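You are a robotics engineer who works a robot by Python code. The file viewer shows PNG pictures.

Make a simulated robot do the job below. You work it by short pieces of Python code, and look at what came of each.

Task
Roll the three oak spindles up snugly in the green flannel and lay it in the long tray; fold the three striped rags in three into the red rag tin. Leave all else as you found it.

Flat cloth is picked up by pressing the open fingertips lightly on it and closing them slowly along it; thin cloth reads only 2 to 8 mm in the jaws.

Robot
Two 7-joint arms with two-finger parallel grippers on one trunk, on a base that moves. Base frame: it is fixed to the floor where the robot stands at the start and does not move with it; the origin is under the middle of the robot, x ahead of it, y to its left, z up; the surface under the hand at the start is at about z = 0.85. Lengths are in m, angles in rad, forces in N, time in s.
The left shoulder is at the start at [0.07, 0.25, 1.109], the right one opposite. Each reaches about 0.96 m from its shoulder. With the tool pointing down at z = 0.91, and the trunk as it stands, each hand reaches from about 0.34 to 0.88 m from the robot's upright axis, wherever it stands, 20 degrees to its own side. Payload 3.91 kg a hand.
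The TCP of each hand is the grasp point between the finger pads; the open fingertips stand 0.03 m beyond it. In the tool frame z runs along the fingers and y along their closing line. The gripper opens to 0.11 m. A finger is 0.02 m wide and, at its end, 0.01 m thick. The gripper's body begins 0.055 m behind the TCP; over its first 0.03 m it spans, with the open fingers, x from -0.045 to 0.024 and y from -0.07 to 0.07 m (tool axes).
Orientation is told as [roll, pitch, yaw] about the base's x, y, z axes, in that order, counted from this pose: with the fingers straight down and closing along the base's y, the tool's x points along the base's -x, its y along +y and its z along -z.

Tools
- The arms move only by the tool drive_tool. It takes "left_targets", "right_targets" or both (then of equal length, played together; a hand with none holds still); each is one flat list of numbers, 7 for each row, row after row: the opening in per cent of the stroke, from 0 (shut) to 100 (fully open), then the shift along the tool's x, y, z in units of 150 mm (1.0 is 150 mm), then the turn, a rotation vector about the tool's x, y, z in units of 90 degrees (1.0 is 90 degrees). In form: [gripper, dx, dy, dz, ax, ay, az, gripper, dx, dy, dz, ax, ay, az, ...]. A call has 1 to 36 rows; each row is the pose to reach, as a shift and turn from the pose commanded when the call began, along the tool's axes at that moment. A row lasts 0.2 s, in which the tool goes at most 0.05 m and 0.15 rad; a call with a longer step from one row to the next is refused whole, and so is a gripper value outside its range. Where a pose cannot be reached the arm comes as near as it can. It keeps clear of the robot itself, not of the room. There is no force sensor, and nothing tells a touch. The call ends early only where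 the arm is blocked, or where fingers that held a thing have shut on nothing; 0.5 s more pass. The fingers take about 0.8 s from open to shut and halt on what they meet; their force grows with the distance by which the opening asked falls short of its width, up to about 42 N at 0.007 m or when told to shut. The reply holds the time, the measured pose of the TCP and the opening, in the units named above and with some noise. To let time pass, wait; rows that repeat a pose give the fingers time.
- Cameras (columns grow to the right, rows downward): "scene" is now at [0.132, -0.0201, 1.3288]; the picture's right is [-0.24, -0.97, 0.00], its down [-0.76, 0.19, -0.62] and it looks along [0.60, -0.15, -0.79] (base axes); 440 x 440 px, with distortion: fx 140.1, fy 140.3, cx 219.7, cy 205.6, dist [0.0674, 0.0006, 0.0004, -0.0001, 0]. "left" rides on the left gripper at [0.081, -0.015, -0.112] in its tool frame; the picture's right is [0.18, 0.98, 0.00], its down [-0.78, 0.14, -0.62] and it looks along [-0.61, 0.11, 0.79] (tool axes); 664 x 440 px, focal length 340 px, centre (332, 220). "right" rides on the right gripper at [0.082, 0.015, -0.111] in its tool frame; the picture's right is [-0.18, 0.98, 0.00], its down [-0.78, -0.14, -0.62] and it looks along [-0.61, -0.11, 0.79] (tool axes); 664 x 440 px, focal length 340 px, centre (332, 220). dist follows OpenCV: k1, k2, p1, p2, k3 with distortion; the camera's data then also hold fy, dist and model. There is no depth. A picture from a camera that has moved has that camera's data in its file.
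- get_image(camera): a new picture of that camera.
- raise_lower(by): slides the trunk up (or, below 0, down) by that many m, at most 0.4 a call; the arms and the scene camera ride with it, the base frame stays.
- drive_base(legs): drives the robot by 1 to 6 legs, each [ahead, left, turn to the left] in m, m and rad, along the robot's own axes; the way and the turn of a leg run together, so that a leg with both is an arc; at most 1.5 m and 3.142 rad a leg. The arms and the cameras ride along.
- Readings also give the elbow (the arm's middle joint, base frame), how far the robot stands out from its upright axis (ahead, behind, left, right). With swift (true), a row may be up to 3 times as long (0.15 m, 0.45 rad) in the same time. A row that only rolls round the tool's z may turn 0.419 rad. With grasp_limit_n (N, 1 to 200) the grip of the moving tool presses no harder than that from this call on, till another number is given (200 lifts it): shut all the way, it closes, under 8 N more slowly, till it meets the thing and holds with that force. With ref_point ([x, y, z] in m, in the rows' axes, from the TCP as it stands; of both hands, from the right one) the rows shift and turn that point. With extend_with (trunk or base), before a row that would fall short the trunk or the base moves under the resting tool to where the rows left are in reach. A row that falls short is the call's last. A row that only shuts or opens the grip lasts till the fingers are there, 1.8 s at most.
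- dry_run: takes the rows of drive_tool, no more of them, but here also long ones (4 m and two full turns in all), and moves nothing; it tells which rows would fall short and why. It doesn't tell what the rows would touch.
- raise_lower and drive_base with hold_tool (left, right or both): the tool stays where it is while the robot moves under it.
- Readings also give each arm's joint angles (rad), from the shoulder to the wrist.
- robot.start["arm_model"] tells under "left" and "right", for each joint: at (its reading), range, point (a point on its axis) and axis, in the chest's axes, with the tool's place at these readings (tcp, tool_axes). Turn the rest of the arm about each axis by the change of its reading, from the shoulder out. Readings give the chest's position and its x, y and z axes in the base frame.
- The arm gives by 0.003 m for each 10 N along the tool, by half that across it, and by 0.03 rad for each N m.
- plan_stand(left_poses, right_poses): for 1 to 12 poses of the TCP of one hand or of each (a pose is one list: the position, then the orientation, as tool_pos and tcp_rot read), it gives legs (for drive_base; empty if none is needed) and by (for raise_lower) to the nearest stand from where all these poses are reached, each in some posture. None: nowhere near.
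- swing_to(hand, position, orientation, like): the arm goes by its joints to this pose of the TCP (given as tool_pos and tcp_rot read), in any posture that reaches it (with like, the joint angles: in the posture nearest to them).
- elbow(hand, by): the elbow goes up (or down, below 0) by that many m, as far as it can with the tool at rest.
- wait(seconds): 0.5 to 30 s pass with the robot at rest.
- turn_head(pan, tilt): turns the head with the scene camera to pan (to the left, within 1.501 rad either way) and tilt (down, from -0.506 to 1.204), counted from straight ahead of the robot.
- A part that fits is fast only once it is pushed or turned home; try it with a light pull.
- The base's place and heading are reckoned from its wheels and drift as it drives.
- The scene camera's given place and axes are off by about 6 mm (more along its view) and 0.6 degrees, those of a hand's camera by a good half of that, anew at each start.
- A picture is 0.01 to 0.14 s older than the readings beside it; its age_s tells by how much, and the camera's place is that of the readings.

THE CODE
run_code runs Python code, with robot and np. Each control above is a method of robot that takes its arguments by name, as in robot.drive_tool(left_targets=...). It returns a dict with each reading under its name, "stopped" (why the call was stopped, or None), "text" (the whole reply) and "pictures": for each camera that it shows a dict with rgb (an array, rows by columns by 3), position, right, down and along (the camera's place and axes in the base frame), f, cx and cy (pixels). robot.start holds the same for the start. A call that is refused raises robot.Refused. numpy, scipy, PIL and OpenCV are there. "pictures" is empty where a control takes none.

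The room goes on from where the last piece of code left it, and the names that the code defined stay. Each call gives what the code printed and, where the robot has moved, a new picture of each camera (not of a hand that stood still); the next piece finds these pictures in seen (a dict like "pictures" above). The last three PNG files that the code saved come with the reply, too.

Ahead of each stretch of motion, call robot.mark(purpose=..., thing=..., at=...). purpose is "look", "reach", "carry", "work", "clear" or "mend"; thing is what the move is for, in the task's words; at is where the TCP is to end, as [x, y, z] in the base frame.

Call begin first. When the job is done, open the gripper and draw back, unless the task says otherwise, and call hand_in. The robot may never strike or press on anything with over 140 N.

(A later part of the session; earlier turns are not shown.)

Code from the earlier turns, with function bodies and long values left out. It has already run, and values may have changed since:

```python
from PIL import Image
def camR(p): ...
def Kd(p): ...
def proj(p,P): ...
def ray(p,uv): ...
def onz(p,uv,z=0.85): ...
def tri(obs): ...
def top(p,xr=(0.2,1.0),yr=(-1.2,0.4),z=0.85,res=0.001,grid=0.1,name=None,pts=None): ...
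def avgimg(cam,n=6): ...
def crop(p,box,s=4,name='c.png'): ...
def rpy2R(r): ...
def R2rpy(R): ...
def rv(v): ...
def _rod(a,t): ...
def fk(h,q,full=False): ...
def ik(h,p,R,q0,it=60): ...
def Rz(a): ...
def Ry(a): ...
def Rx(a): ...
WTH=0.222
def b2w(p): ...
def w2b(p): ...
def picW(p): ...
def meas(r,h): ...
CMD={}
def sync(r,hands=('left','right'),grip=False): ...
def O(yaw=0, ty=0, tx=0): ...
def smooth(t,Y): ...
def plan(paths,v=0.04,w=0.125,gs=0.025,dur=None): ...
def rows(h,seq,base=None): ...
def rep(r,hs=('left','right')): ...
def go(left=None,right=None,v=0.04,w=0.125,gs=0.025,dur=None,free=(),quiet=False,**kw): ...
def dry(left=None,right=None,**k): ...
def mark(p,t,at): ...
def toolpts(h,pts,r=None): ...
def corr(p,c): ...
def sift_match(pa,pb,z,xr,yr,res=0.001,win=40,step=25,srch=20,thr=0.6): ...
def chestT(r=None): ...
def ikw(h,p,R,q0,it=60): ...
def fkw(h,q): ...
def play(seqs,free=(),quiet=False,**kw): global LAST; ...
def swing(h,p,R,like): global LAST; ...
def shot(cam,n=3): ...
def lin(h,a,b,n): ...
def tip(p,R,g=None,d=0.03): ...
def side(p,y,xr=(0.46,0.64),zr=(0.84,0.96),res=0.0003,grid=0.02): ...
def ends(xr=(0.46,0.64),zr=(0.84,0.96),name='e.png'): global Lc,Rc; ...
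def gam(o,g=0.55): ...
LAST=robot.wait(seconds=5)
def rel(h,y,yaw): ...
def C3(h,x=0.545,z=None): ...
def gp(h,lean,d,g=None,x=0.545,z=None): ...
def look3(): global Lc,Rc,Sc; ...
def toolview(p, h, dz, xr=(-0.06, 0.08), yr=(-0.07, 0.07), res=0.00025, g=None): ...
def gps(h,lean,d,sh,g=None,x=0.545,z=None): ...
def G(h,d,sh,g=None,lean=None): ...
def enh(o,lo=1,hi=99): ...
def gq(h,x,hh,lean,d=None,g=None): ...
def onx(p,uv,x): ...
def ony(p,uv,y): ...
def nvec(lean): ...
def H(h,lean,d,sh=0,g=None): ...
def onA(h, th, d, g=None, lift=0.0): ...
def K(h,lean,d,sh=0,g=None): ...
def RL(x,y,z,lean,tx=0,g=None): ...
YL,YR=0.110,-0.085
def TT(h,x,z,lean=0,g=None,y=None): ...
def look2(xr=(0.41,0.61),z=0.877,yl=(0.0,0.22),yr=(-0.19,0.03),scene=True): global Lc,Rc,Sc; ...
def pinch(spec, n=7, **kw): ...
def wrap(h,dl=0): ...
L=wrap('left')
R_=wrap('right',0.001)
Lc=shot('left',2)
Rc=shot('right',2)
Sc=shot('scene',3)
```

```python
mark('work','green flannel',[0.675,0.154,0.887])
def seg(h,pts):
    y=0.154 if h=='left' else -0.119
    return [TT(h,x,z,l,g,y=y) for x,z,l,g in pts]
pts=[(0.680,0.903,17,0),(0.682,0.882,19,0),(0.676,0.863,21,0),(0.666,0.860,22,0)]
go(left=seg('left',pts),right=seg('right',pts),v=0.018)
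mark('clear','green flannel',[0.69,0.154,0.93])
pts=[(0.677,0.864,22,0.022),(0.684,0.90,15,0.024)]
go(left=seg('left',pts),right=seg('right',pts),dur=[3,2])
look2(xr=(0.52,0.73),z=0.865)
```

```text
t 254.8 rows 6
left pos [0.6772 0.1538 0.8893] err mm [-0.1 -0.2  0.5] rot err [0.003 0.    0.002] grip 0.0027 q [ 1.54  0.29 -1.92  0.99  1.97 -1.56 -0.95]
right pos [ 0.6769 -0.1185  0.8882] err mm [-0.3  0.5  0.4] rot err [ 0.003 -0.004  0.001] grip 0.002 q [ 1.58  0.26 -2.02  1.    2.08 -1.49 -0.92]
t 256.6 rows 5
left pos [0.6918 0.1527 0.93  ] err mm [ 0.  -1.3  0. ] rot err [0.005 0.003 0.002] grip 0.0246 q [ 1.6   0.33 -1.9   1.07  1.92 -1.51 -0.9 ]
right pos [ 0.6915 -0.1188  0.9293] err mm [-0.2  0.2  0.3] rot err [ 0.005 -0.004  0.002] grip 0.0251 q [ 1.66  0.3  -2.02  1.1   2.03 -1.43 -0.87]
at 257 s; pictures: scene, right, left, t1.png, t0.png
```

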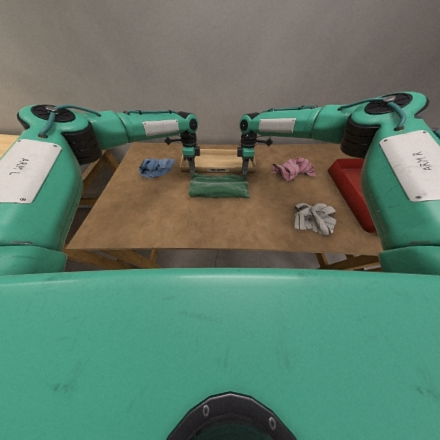

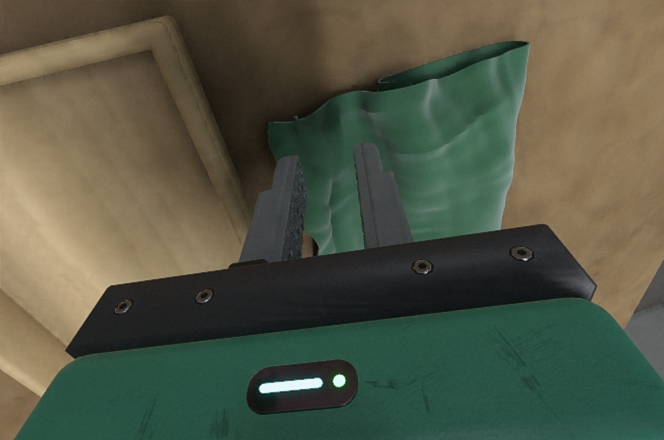

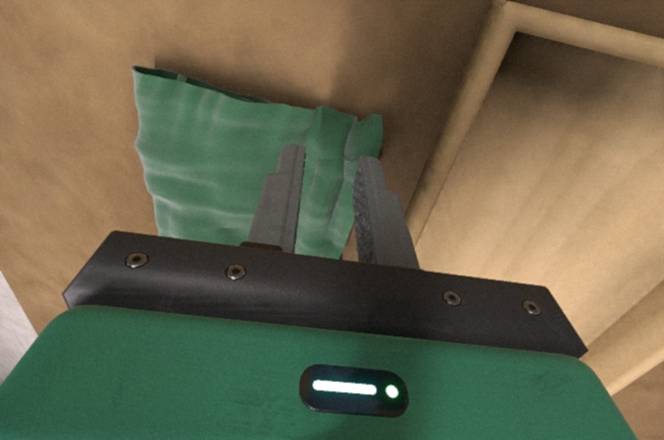

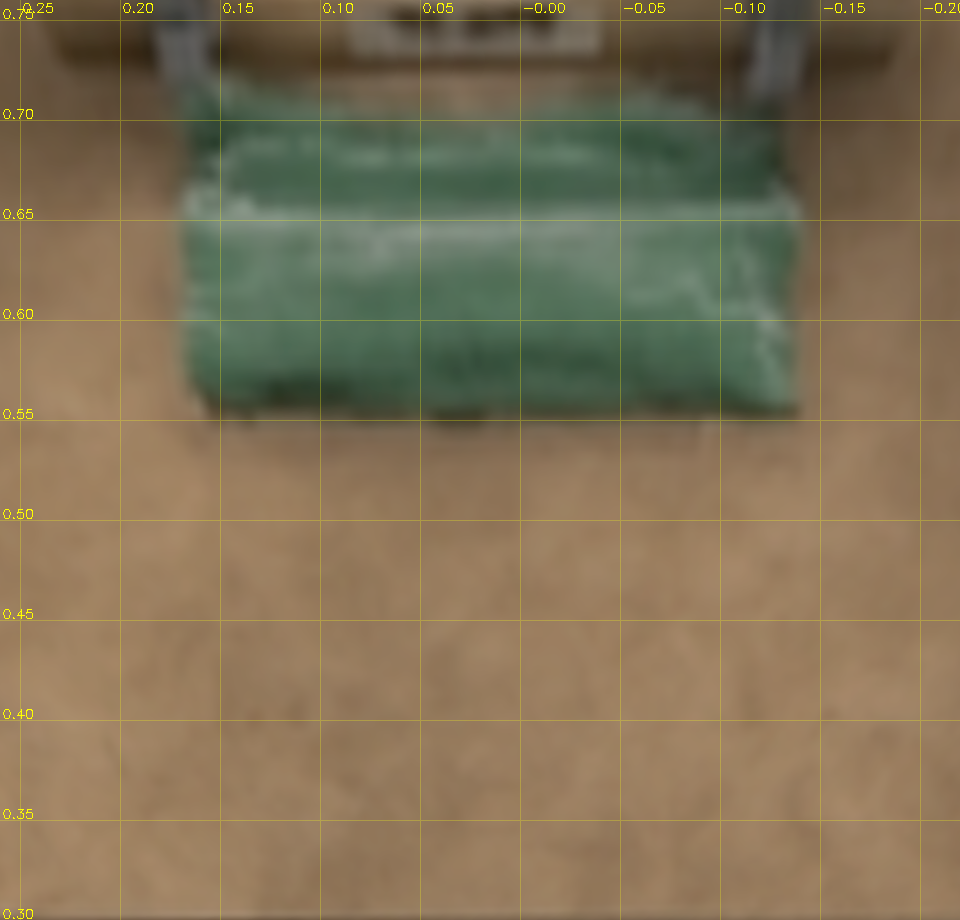

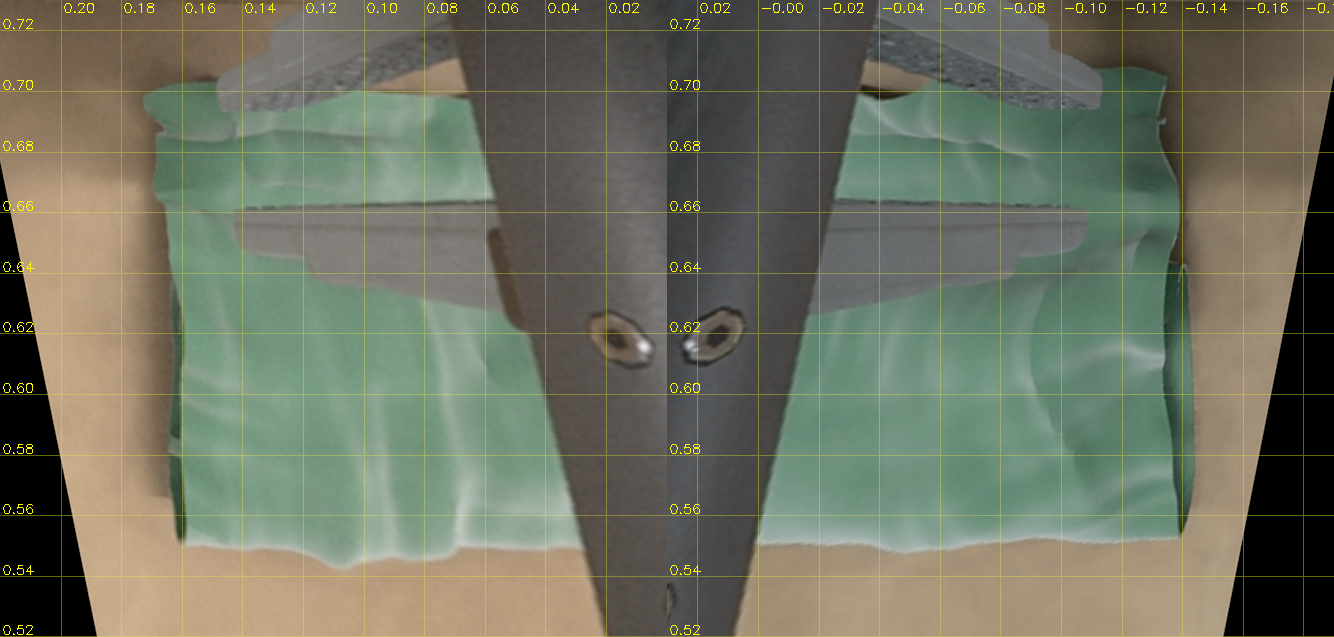

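```python
mark('reach','flannel roll',[0.595,YL,0.89])
def both(pts,yl=0.116,yr=-0.085): return dict(left=[TT('left',x,z,l,g,y=yl) for x,z,l,g in pts],right=[TT('right',x,z,l,g,y=yr) for x,z,l,g in pts])
L=[TT('left',0.66,0.915,9,0.055,y=0.138),TT('left',0.597,0.905,0,0.096,y=0.116),TT('left',0.595,0.860,0,0.096,y=0.116)]
R_=[TT('right',0.66,0.915,9,0.055,y=-0.105),TT('right',0.597,0.905,0,0.096,y=-0.085),TT('right',0.595,0.860,0,0.096,y=-0.085)]
go(left=L,right=R_,v=[0.035,0.035,0.015])
look2(xr=(0.52,0.73),z=0.865)
```

```text
t 258.5 rows 7
left pos [0.5948 0.1151 0.8909] err mm [-0.2 -0.9 -0.1] rot err [0.007 0.002 0.003] grip 0.0959 q [ 1.66  0.45 -2.01  1.64  1.62 -1.17 -0.42]
right pos [ 0.5944 -0.085   0.8897] err mm [-0.6  0.  -0.3] rot err [-0.    -0.005 -0.002] grip 0.0956 q [ 1.75  0.39 -2.14  1.64  1.71 -1.06 -0.38]
at 258 s; pictures: scene, right, left, t1.png, t0.png
```

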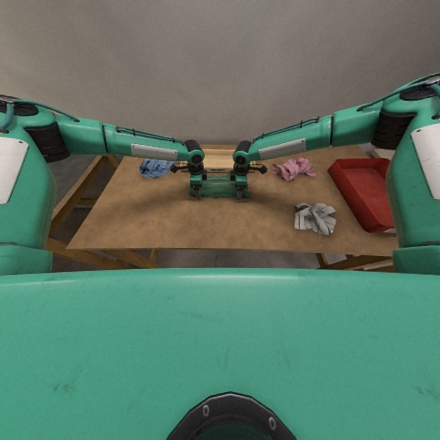

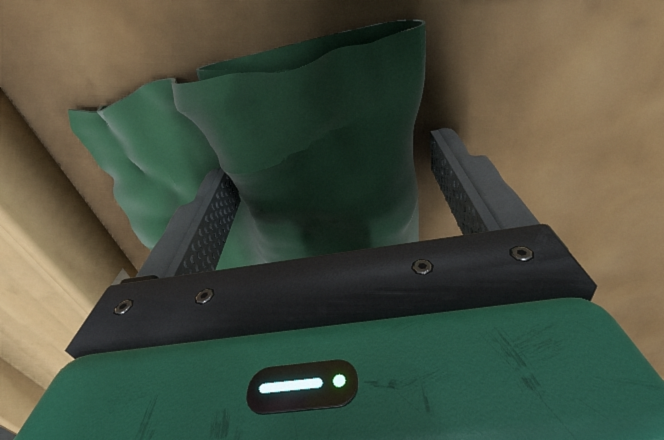

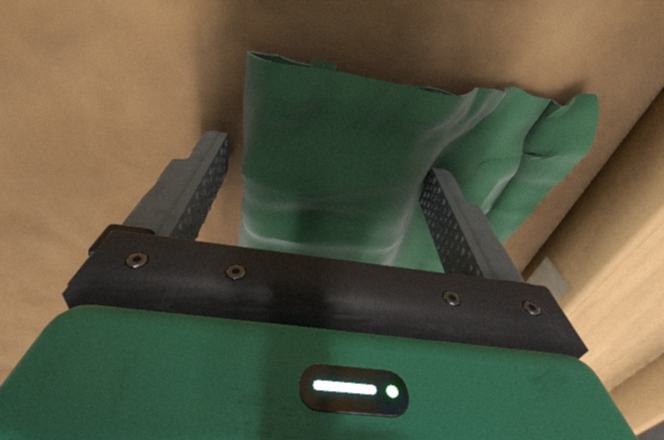

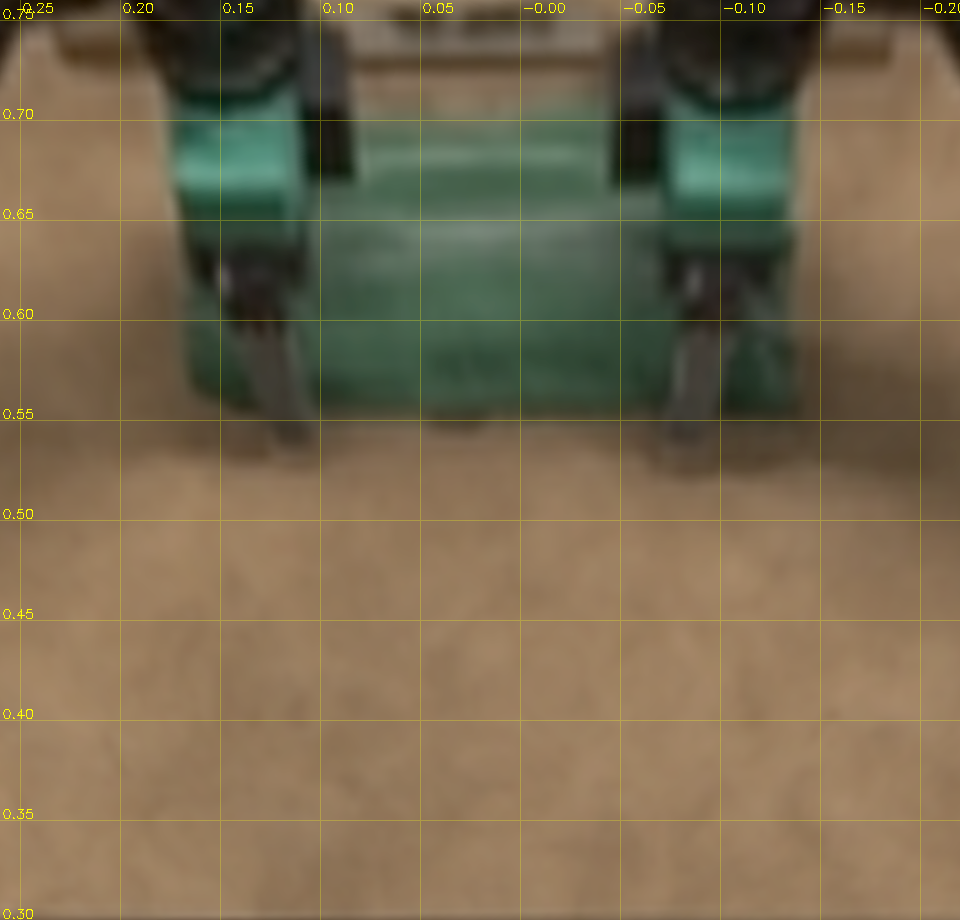

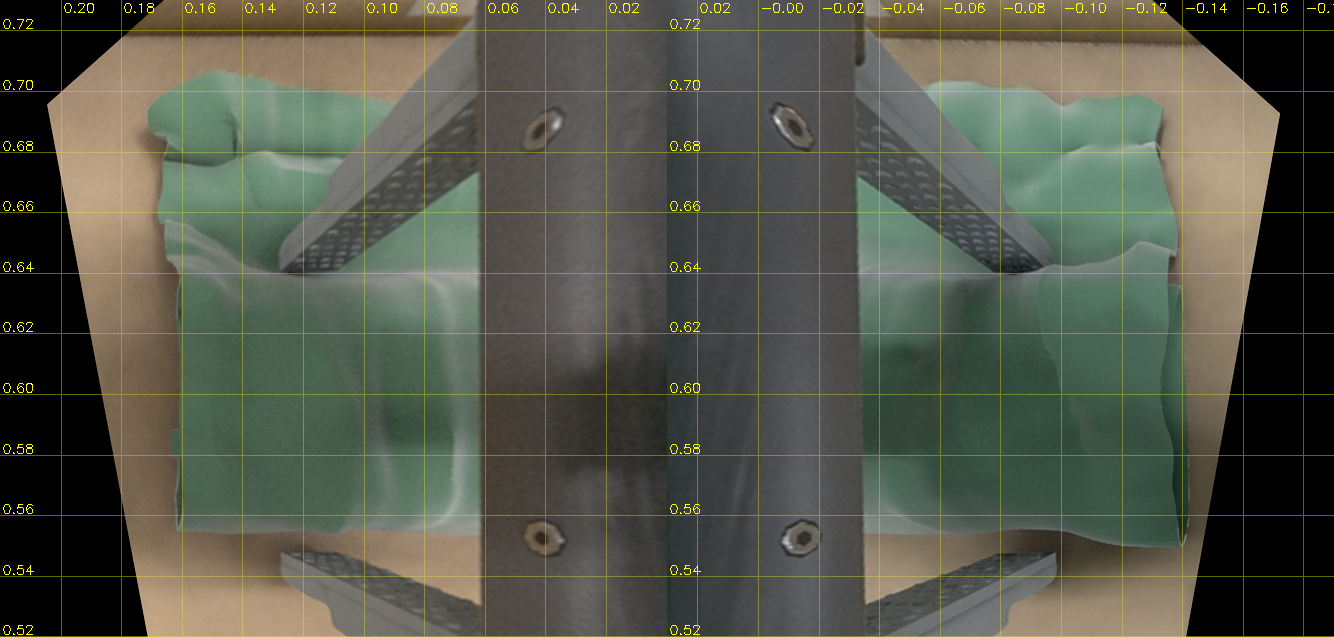

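```python
mark('carry','flannel roll',[0.64,0.116,0.965])
go(**both([(0.596,0.860,0,0.058),(0.596,0.860,0,0.058)]),dur=[5,1],grasp_limit_n=30)
print(LAST['left_gripper_width'],LAST['right_gripper_width'])
assert LAST['left_gripper_width']>0.062 and LAST['right_gripper_width']>0.062
go(**both([(0.600,0.885,0,0.058),(0.635,0.935,0,0.058)]),v=0.02)
Lc=shot('left',2);Rc=shot('right',2);Sc=shot('scene',3)
Image.fromarray(gam(crop(Sc,(165,140,285,230),8,None),0.8)).save('b.png')
Image.fromarray(np.hstack([side(Lc,0.165,xr=(0.54,0.74),zr=(0.84,0.98)),side(Rc,-0.14,xr=(0.54,0.74),zr=(0.84,0.98))])).save('a.png')
```

```text
t 260.4 rows 6
left pos [0.5959 0.115  0.8913] err mm [-0.1 -1.   0.3] rot err [0.005 0.007 0.003] grip 0.0687 q [ 1.66  0.45 -2.01  1.63  1.63 -1.18 -0.43]
right pos [ 0.5955 -0.0847  0.8903] err mm [-0.5  0.3  0.3] rot err [-0.002 -0.002 -0.002] grip 0.0686 q [ 1.74  0.38 -2.14  1.64  1.71 -1.06 -0.38]
0.0687 0.0686
t 261.9 rows 5
left pos [0.6351 0.1145 0.966 ] err mm [ 0.1 -1.5 -0. ] rot err [ 0.007  0.004 -0.   ] grip 0.0676 q [ 1.74  0.44 -1.95  1.54  1.74 -1.28 -0.54]
right pos [ 0.6344 -0.0855  0.9654] err mm [-0.6 -0.5  0.4] rot err [-0.002 -0.004  0.001] grip 0.0686 q [ 1.83  0.39 -2.07  1.54  1.83 -1.19 -0.5 ]
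at 262 s; pictures: scene, right, left, b.png, a.png
```

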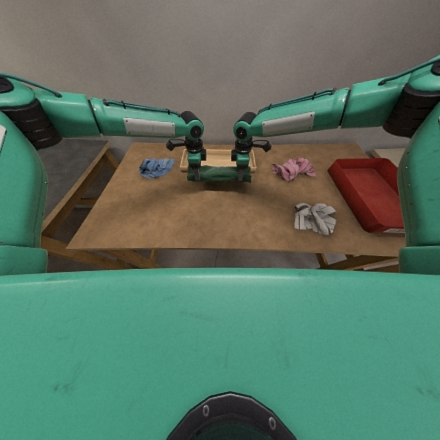

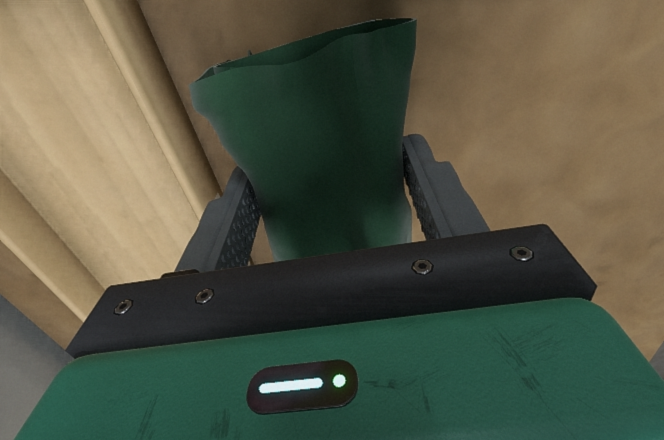

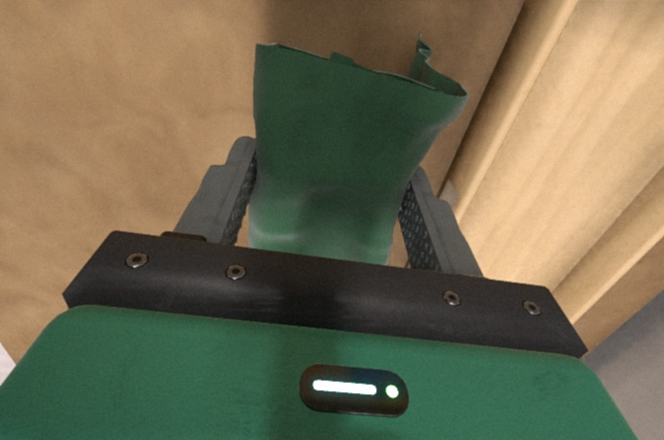

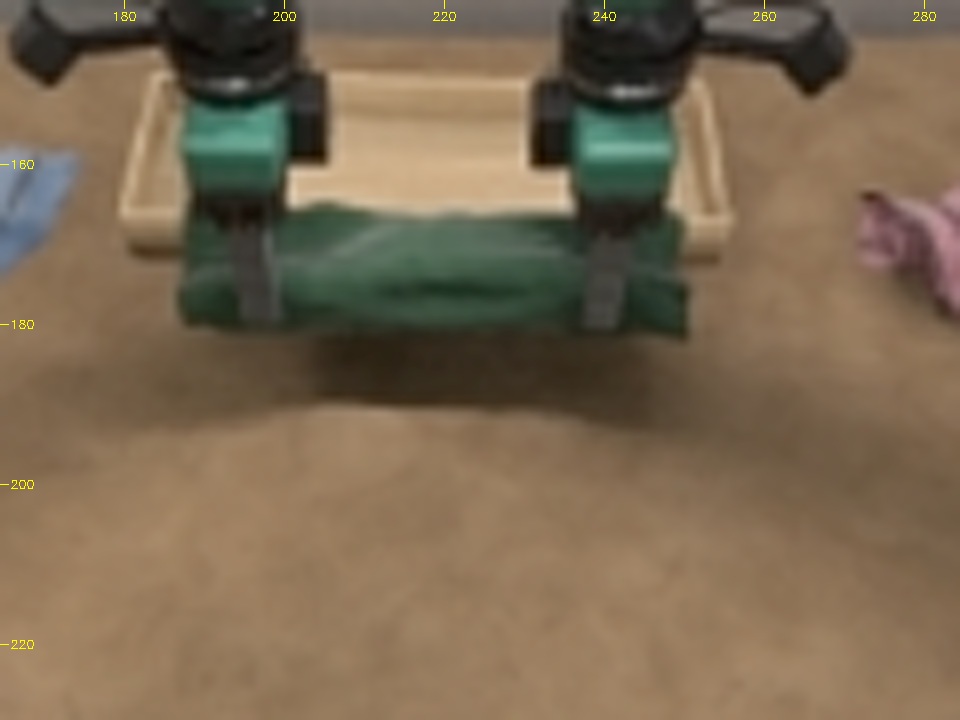

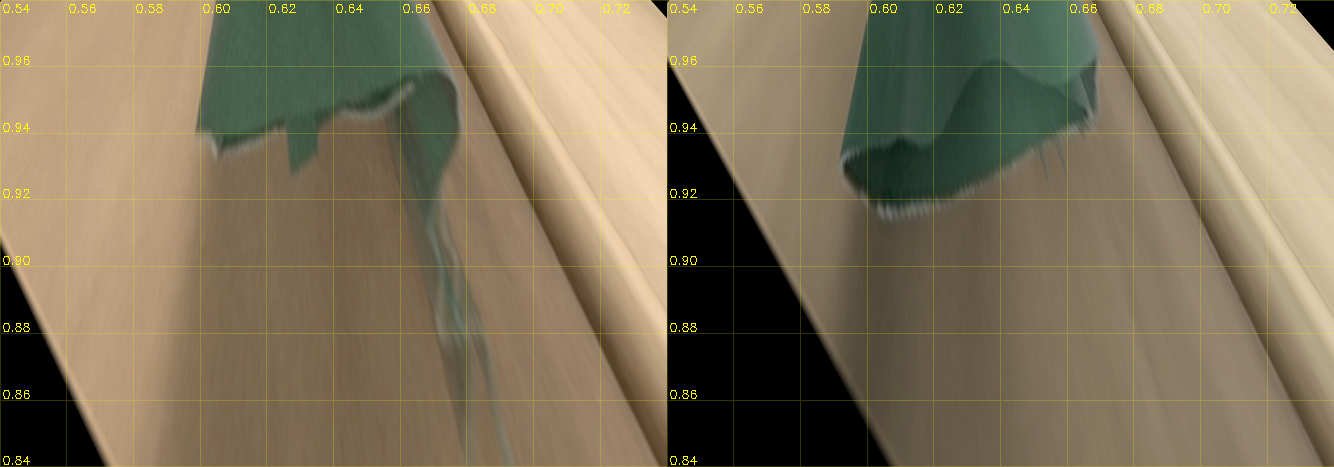

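```python
P=[(0.68,0.920,-1,0.058),(0.74,0.913,-3,0.058),(0.788,0.908,-4,0.058),(0.806,0.888,-4,0.058),(0.824,0.8685,-4,0.058)]
r=dry(**both(P,0.119,-0.082),v=0.02)
if 'every row is in reach' in r['text']:
    mark('carry','flannel roll',[0.822,0.119,0.8985])
    go(**both(P,0.119,-0.082),v=[0.025,0.022,0.018,0.012,0.012])
    look2(xr=(0.71,0.91),z=0.875,scene=False)
    Sc=shot('scene',3);Image.fromarray(gam(crop(Sc,(165,125,275,195),9,None),0.8)).save('b.png')
```

```text
11 rows; every row is in reach
t 267.2 rows 12
left pos [0.8207 0.1189 0.9062] err mm [-1.2 -0.1  6.8] rot err [0.009 0.011 0.002] grip 0.0676 q [ 1.5   0.02 -1.87  0.45  1.78 -1.32 -1.15]
right pos [ 0.8215 -0.0831  0.9036] err mm [-0.4 -1.1  5.2] rot err [ 0.003 -0.002 -0.006] grip 0.0685 q [ 1.52  0.01 -1.98  0.49  1.88 -1.27 -1.09]
at 267 s; pictures: scene, right, left, t0.png, b.png
```

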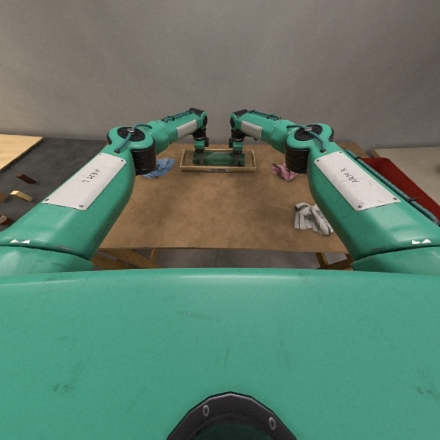

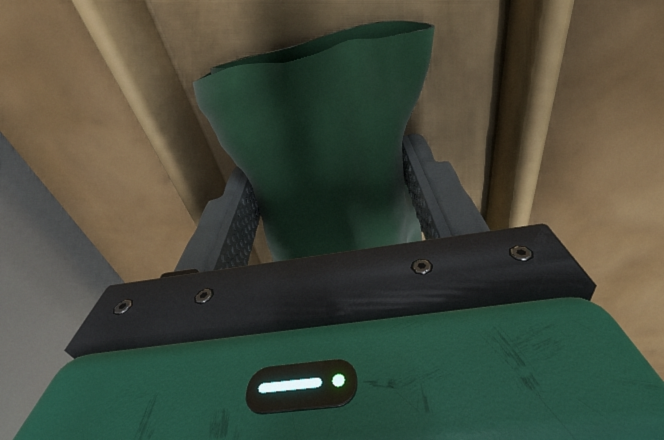

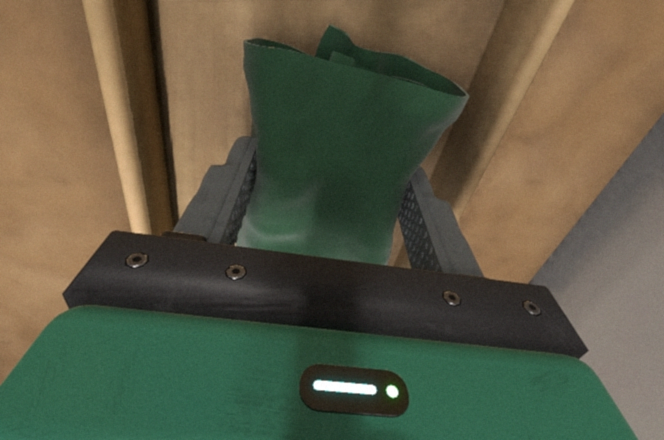

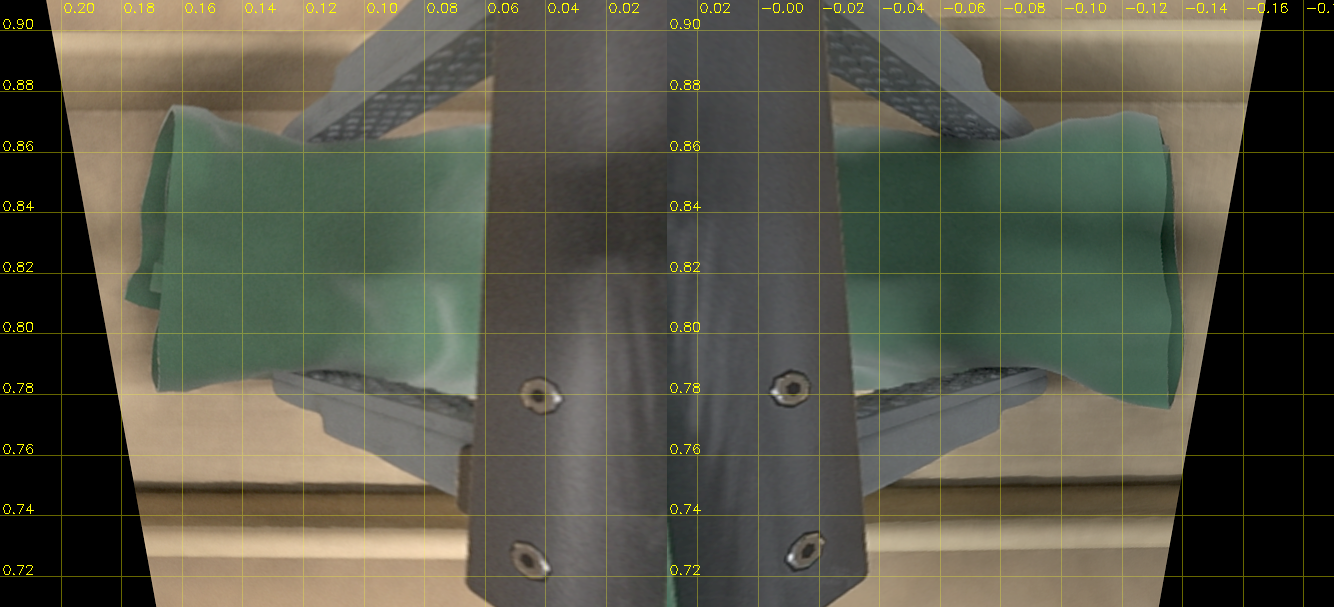

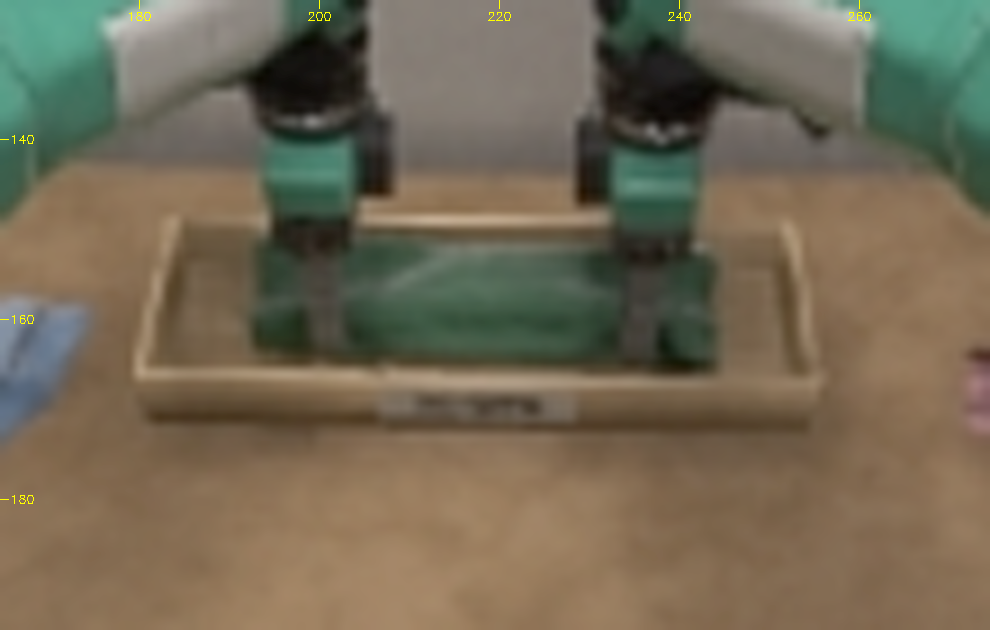

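```python
r=robot.get_image(camera='left')
print([k for k in r])
for h in ('left','right'):
    try: print(h,meas(r,h)[0],CMD[h][0])
    except Exception as e: print(e)
```

```text
['stopped', 'text', 'taken', 'pictures']
'left_tool_pos'
'right_tool_pos'
at 267 s; pictures: none, as the robot has not moved
```

```python
def toolnow(h):
    p=picW(robot.get_image(camera=h)['pictures'][h])
    off=np.array([0.081,-0.015,-0.112]) if h=='left' else np.array([0.082,0.015,-0.111])
    return np.array(p['position'])-CMD[h][1]@off
for h in ('left','right'): print(h,toolnow(h),CMD[h][0])
```

```text
left [0.8212 0.1182 0.9069] [0.8219 0.119  0.8994]
right [ 0.8202 -0.0831  0.9039] [ 0.8219 -0.082   0.8984]
at 267 s; pictures: none, as the robot has not moved
```

```python
mark('clear','flannel roll',[0.70,0.14,1.0])
go(**both([(0.823,0.874,-4,0.082),(0.815,0.925,-6,0.084)],0.119,-0.082),dur=[2,3])
look2(xr=(0.71,0.91),z=0.875,scene=False)
Sc=shot('scene',3);Image.fromarray(gam(crop(Sc,(165,125,275,195),9,None),0.8)).save('b.png')
```

```text
t 269.1 rows 5
left pos [0.8117 0.1183 0.9558] err mm [-0.2 -0.7 -0. ] rot err [0.003 0.004 0.002] grip 0.0846 q [ 1.6   0.14 -1.87  0.72  1.75 -1.31 -1.01]
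right pos [ 0.8101 -0.0817  0.9563] err mm [-1.8  0.3  1.5] rot err [ 0.004 -0.     0.001] grip 0.0846 q [ 1.64  0.11 -2.    0.75  1.88 -1.25 -0.96]
at 269 s; pictures: scene, right, left, t0.png, b.png
```

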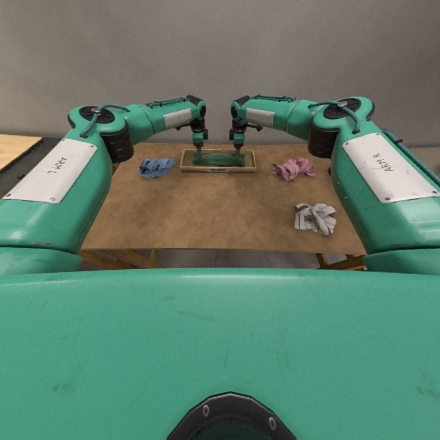

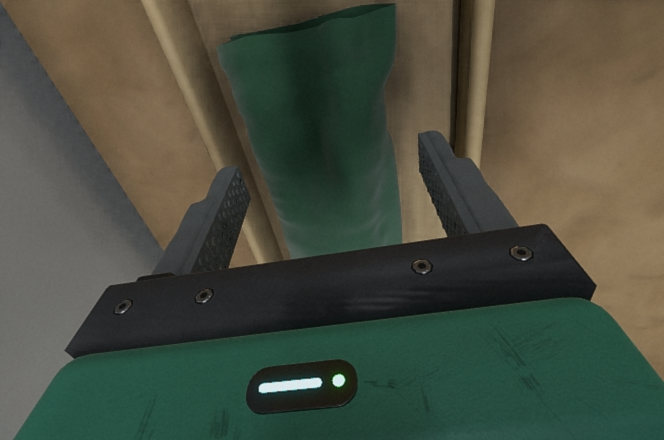

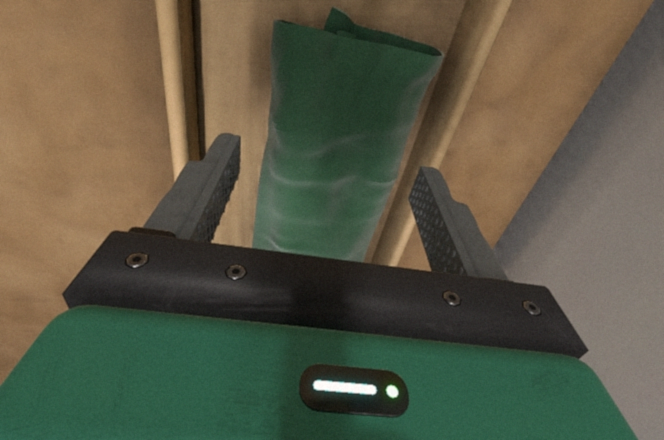

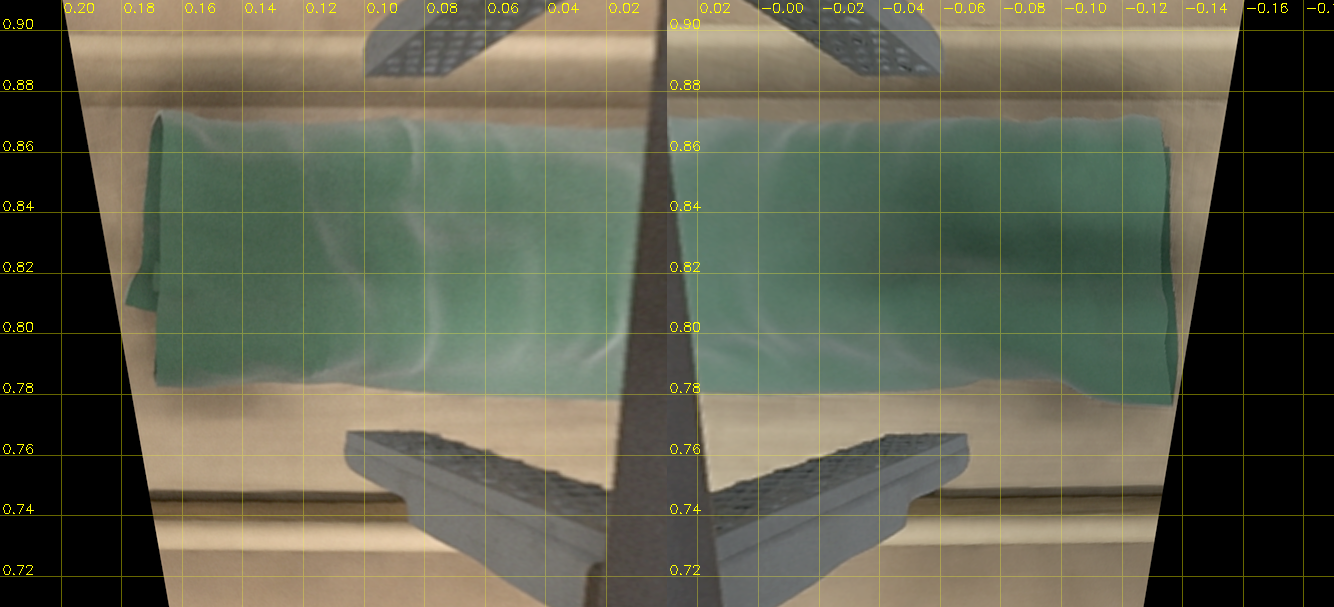

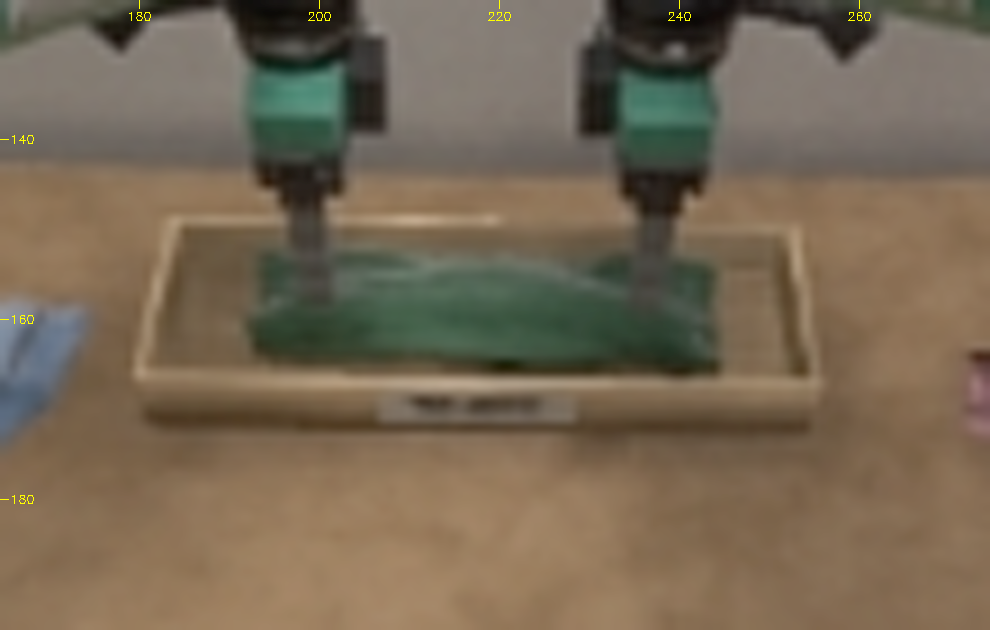

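```python
mark('reach','blue striped rag',[0.72,0.39,1.08])
go(left=[tip([0.79,0.17,0.975],O(-85,-5),0.07),tip([0.72,0.39,1.045],O(-45,-3),0.04)],
   right=[tip([0.77,-0.085,0.965],O(90,-5),0.07),tip([0.58,-0.16,1.0],O(75,0),0.04)],v=0.045)
Lc=shot('left',3);Sc=shot('scene',4)
Image.fromarray(gam(top(Lc,xr=(0.60,0.90),yr=(0.24,0.54),z=0.865,res=0.00033,grid=0.02),0.75)).save('t0.png')
Image.fromarray(gam(top(Sc,xr=(0.28,1.02),yr=(-0.86,0.6),z=0.86,res=0.0011,grid=0.1),0.8)).save('t1.png')
```

```text
t 272.1 rows 8
left pos [0.7178 0.3887 1.0757] err mm [-0.6 -1.3  0.7] rot err [0.004 0.002 0.   ] grip 0.0396 q [ 1.88  0.75 -1.95  1.22  1.81 -1.45 -0.38]
right pos [ 0.5784 -0.1605  1.0302] err mm [-1.6 -0.5  0.2] rot err [ 0.001 -0.002 -0.001] grip 0.0395 q [ 2.    0.62 -2.1   1.81  1.86 -1.24 -0.23]
at 272 s; pictures: scene, right, left, t0.png, t1.png
```

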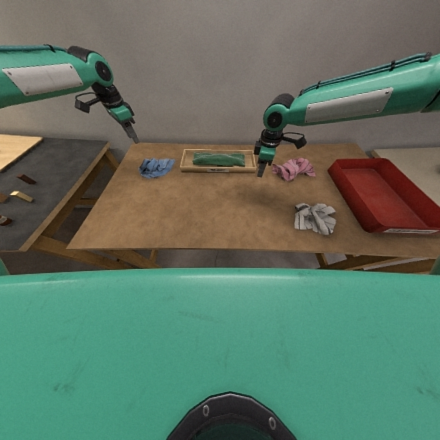

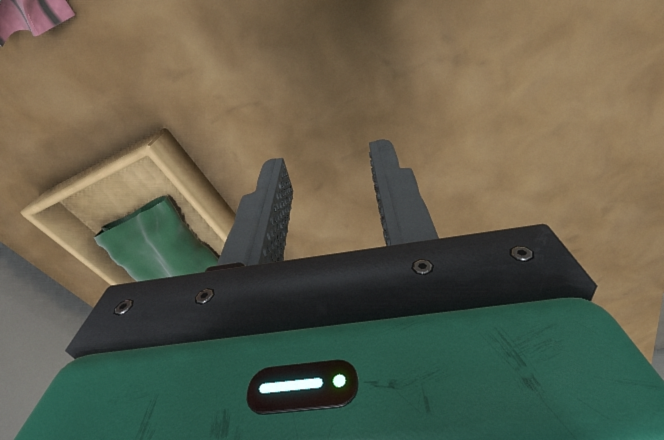

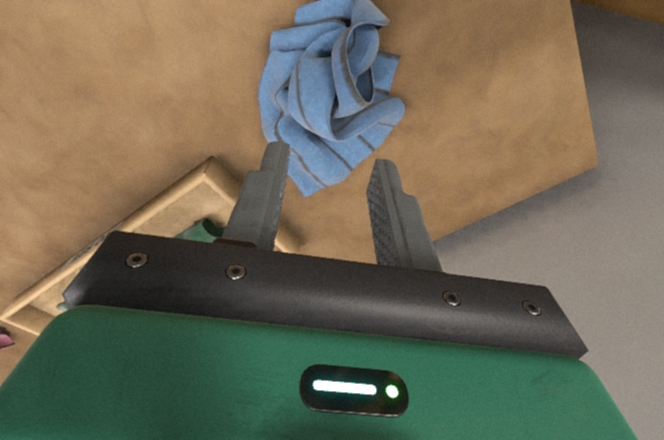

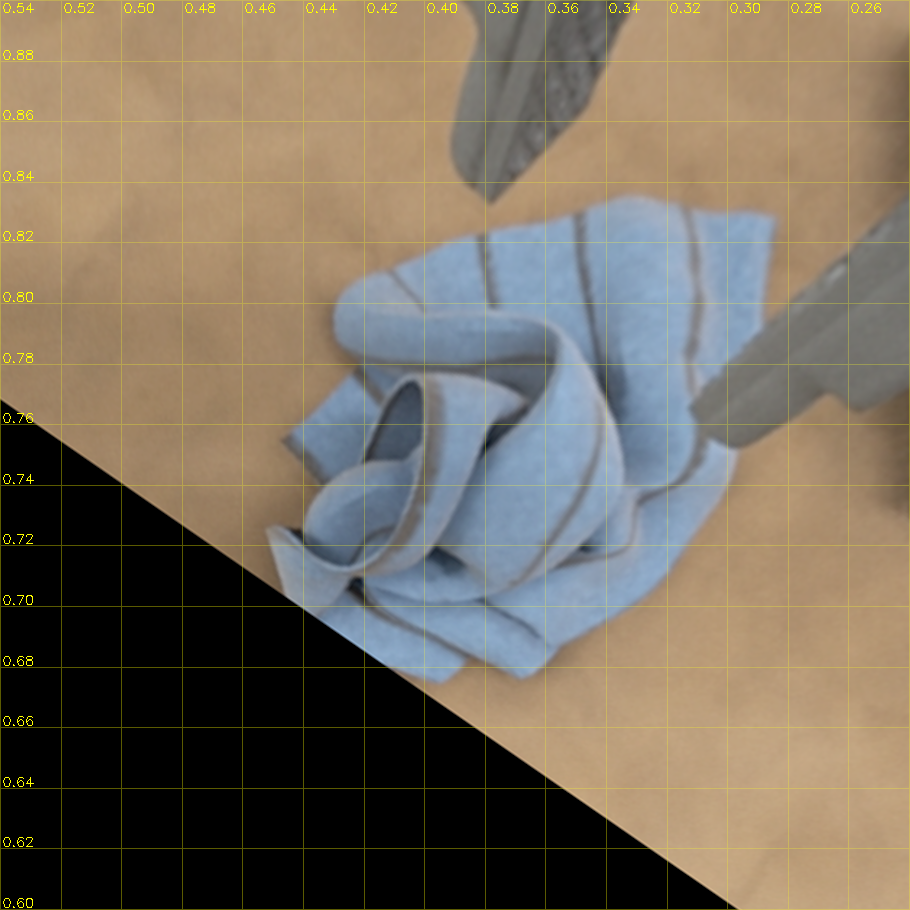

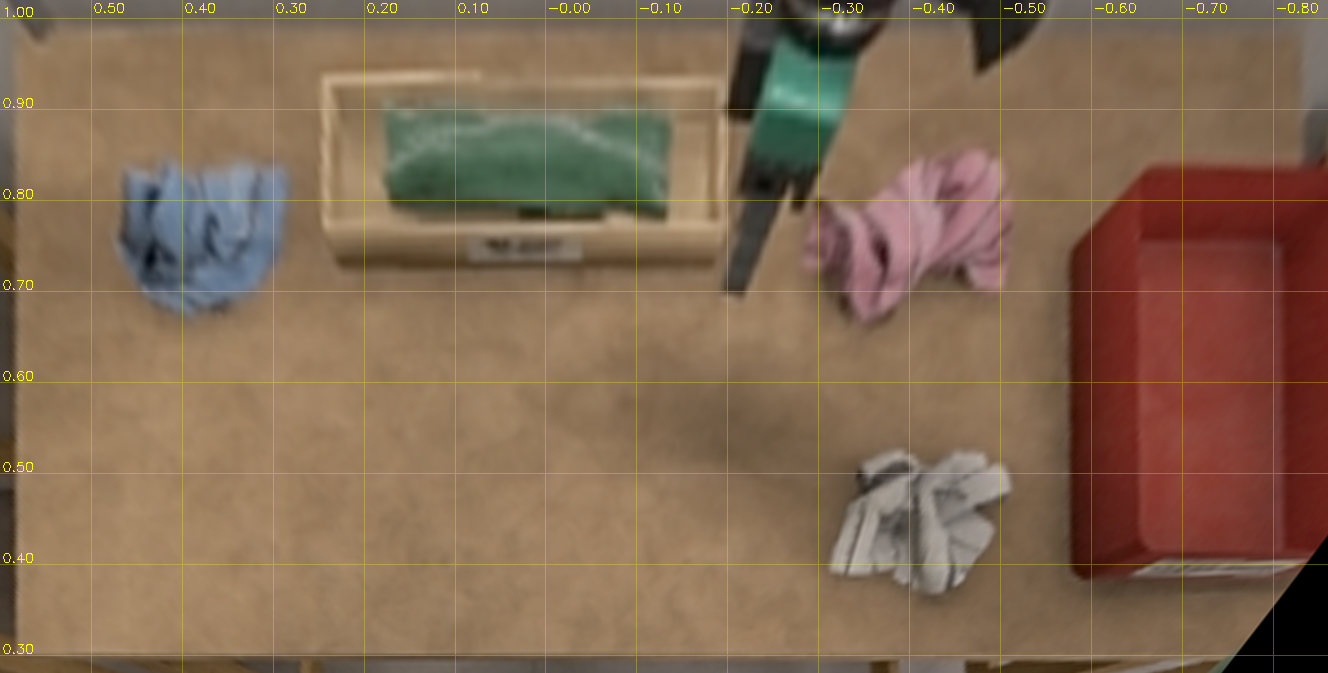

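```python
Lb0=Lc
Image.fromarray(gam(crop(Lc,(240,0,420,200),5,None),0.8)).save('a.png')
for uv in [(306,197),(400,55),(389,22)]:
    print(uv,onz(Lc,uv,0.855),onz(Lc,uv,0.88))
```

```text
(306, 197) [[0.8358 0.2813 0.855 ]] [[0.8213 0.293  0.88  ]]
(400, 55) [[0.758  0.4476 0.855 ]] [[0.7494 0.4466 0.88  ]]
(389, 22) [[0.7288 0.4518 0.855 ]] [[0.7225 0.4506 0.88  ]]
at 272 s; pictures: a.png
```

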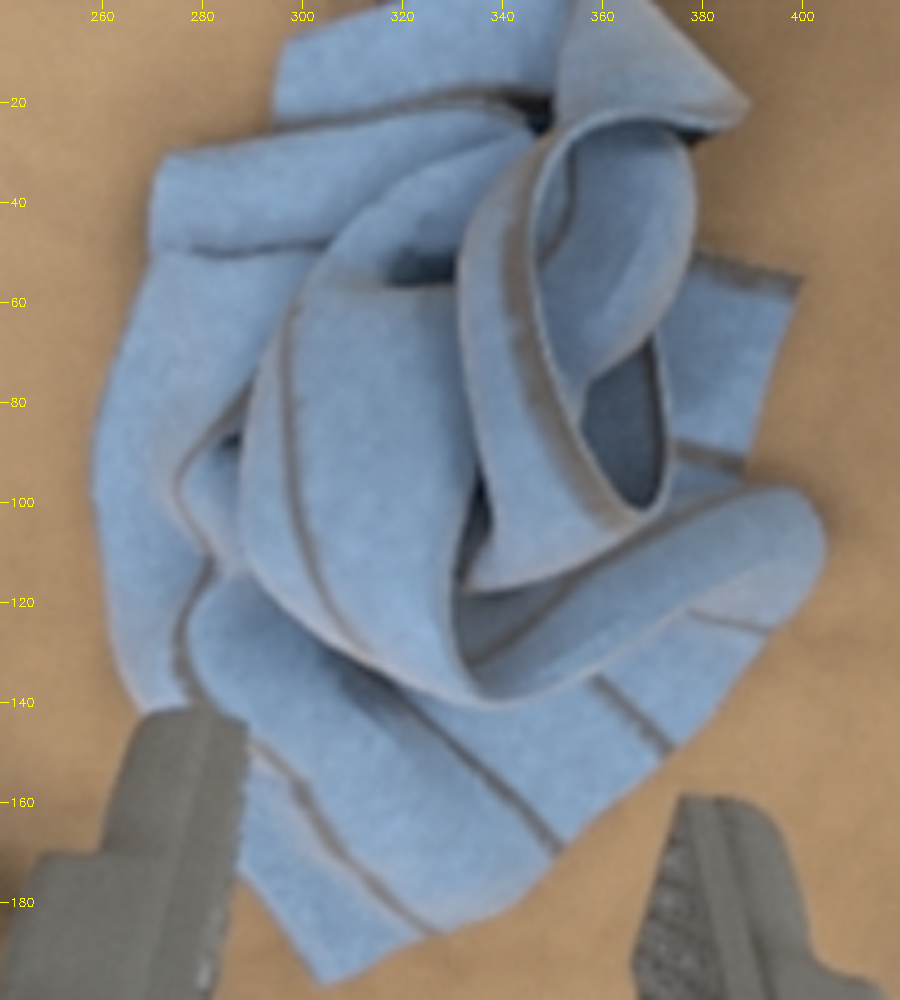

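```python
print(LAST['robot x, y, heading'],LAST['stands out'])
mark('reach','blue striped rag',[0.72,0.39,1.075])
r=robot.drive_base(legs=[[0.022,0.30,0.16]],hold_tool='left');LAST=r
print(r['stopped'],r['time'],r['robot x, y, heading']);sync(LAST)
def stand():
    x,y,hd=LAST['robot x, y, heading'];return b2w([x,y,0])[:2],hd-WTH
print(stand(),CMD['left'][0],CMD['right'][0])
Lc=shot('left',3);Rc=shot('right',2)
Image.fromarray(gam(top(Lc,xr=(0.60,0.90),yr=(0.24,0.54),z=0.856,res=0.00033,grid=0.02),0.75)).save('t0.png')
```

```text
[0.0824, -0.446, 0.236] [0.78, 0.29, 0.59, 0.54]
None 278.5 [0.0078, -0.1458, 0.397]
(array([-0.0067,  0.3093]), 0.17500000000000002) [0.7156 0.3982 1.0767] [0.5877 0.243  1.03  ]
at 278 s; pictures: scene, right, left, t0.png
```

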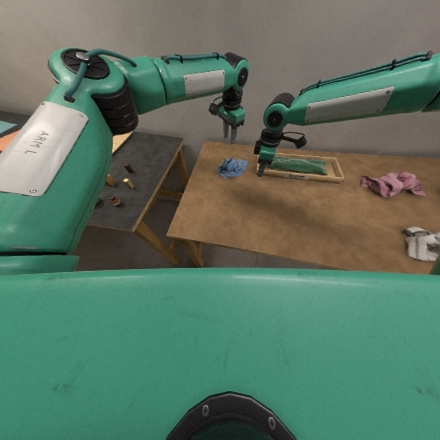

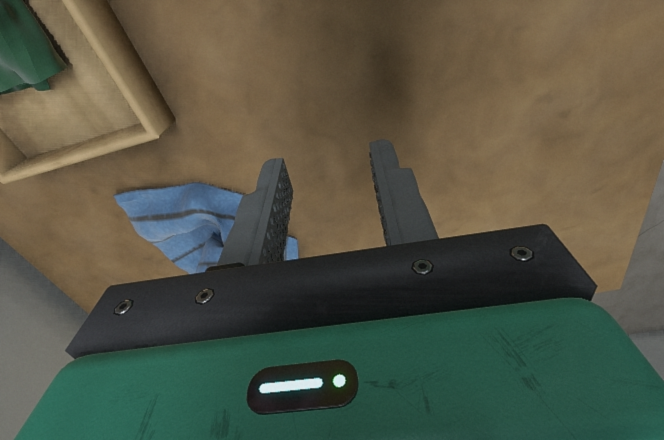

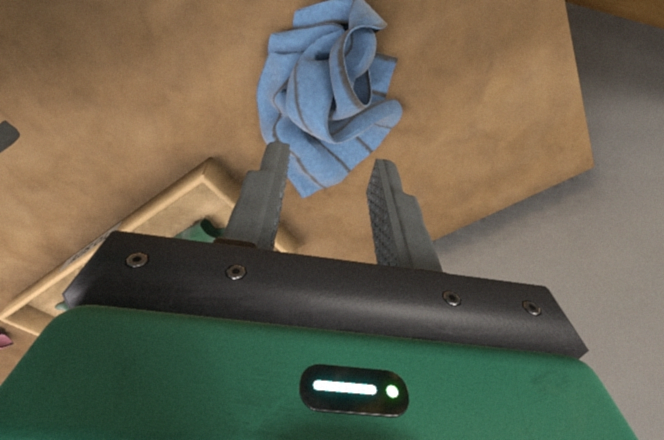

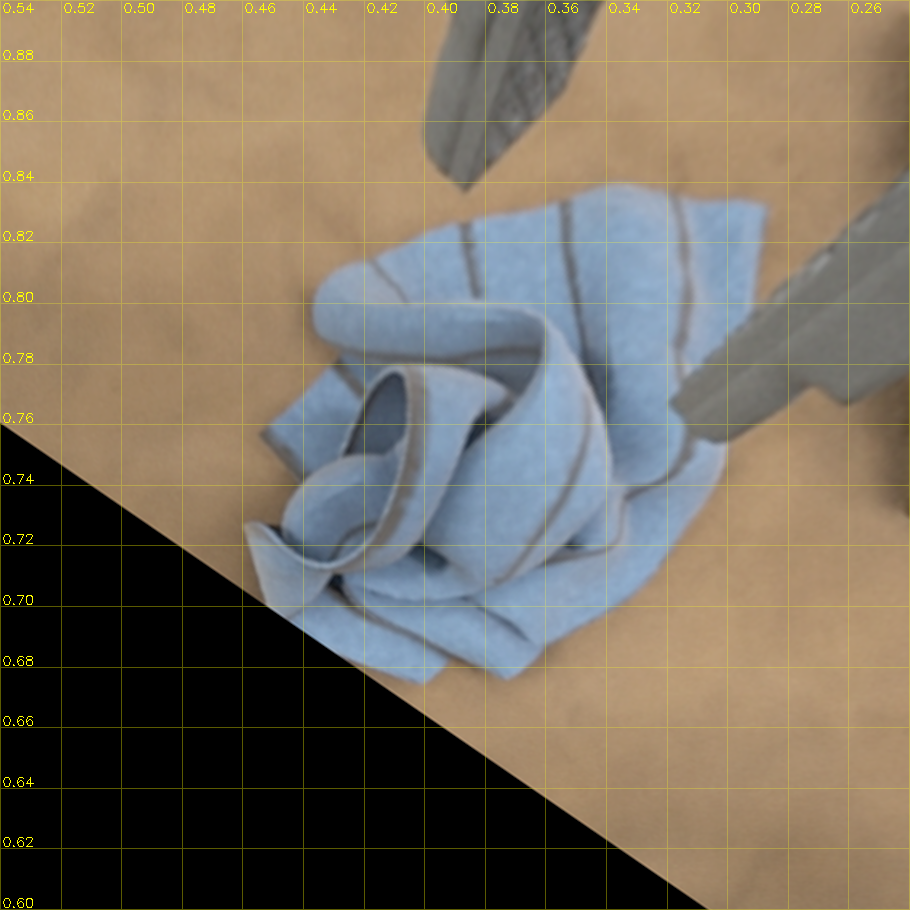

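```python
L=[tip([0.745,0.43,0.98],O(-50,0),0.03),tip([0.756,0.445,0.915],O(-50,0),0.024)]
R_=[tip([0.75,0.27,0.97],O(88,-2),0.034),tip([0.815,0.29,0.915],O(88,-2),0.03)]
r=dry(left=L,right=R_)
if 'every row is in reach' in r['text']:
    mark('reach','corners of the blue striped rag',[0.756,0.445,0.945])
    go(left=L,right=R_)
    Lc=shot('left',3);Rc=shot('right',3)
    a=top(Lc,xr=(0.68,0.88),yr=(0.33,0.53),z=0.855,res=0.0003,grid=0.02);b=top(Rc,xr=(0.68,0.88),yr=(0.22,0.42),z=0.855,res=0.0003,grid=0.02)
    Image.fromarray(gam(np.hstack([a,b]),0.7)).save('t0.png')
```

```text
7 rows; every row is in reach
t 281.5 rows 7
left pos [0.7561 0.4467 0.9442] err mm [ 0.1  1.7 -0.8] rot err [-0.001  0.004 -0.003] grip 0.0231 q [ 1.57 -0.06 -1.87  0.6   1.81 -1.4  -0.41]
right pos [0.8144 0.2915 0.9452] err mm [0.4 1.5 0.2] rot err [-0.003  0.    -0.002] grip 0.0305 q [ 1.63  0.2  -2.02  0.74  1.92 -1.3  -0.87]
at 282 s; pictures: scene, right, left, t0.png
```

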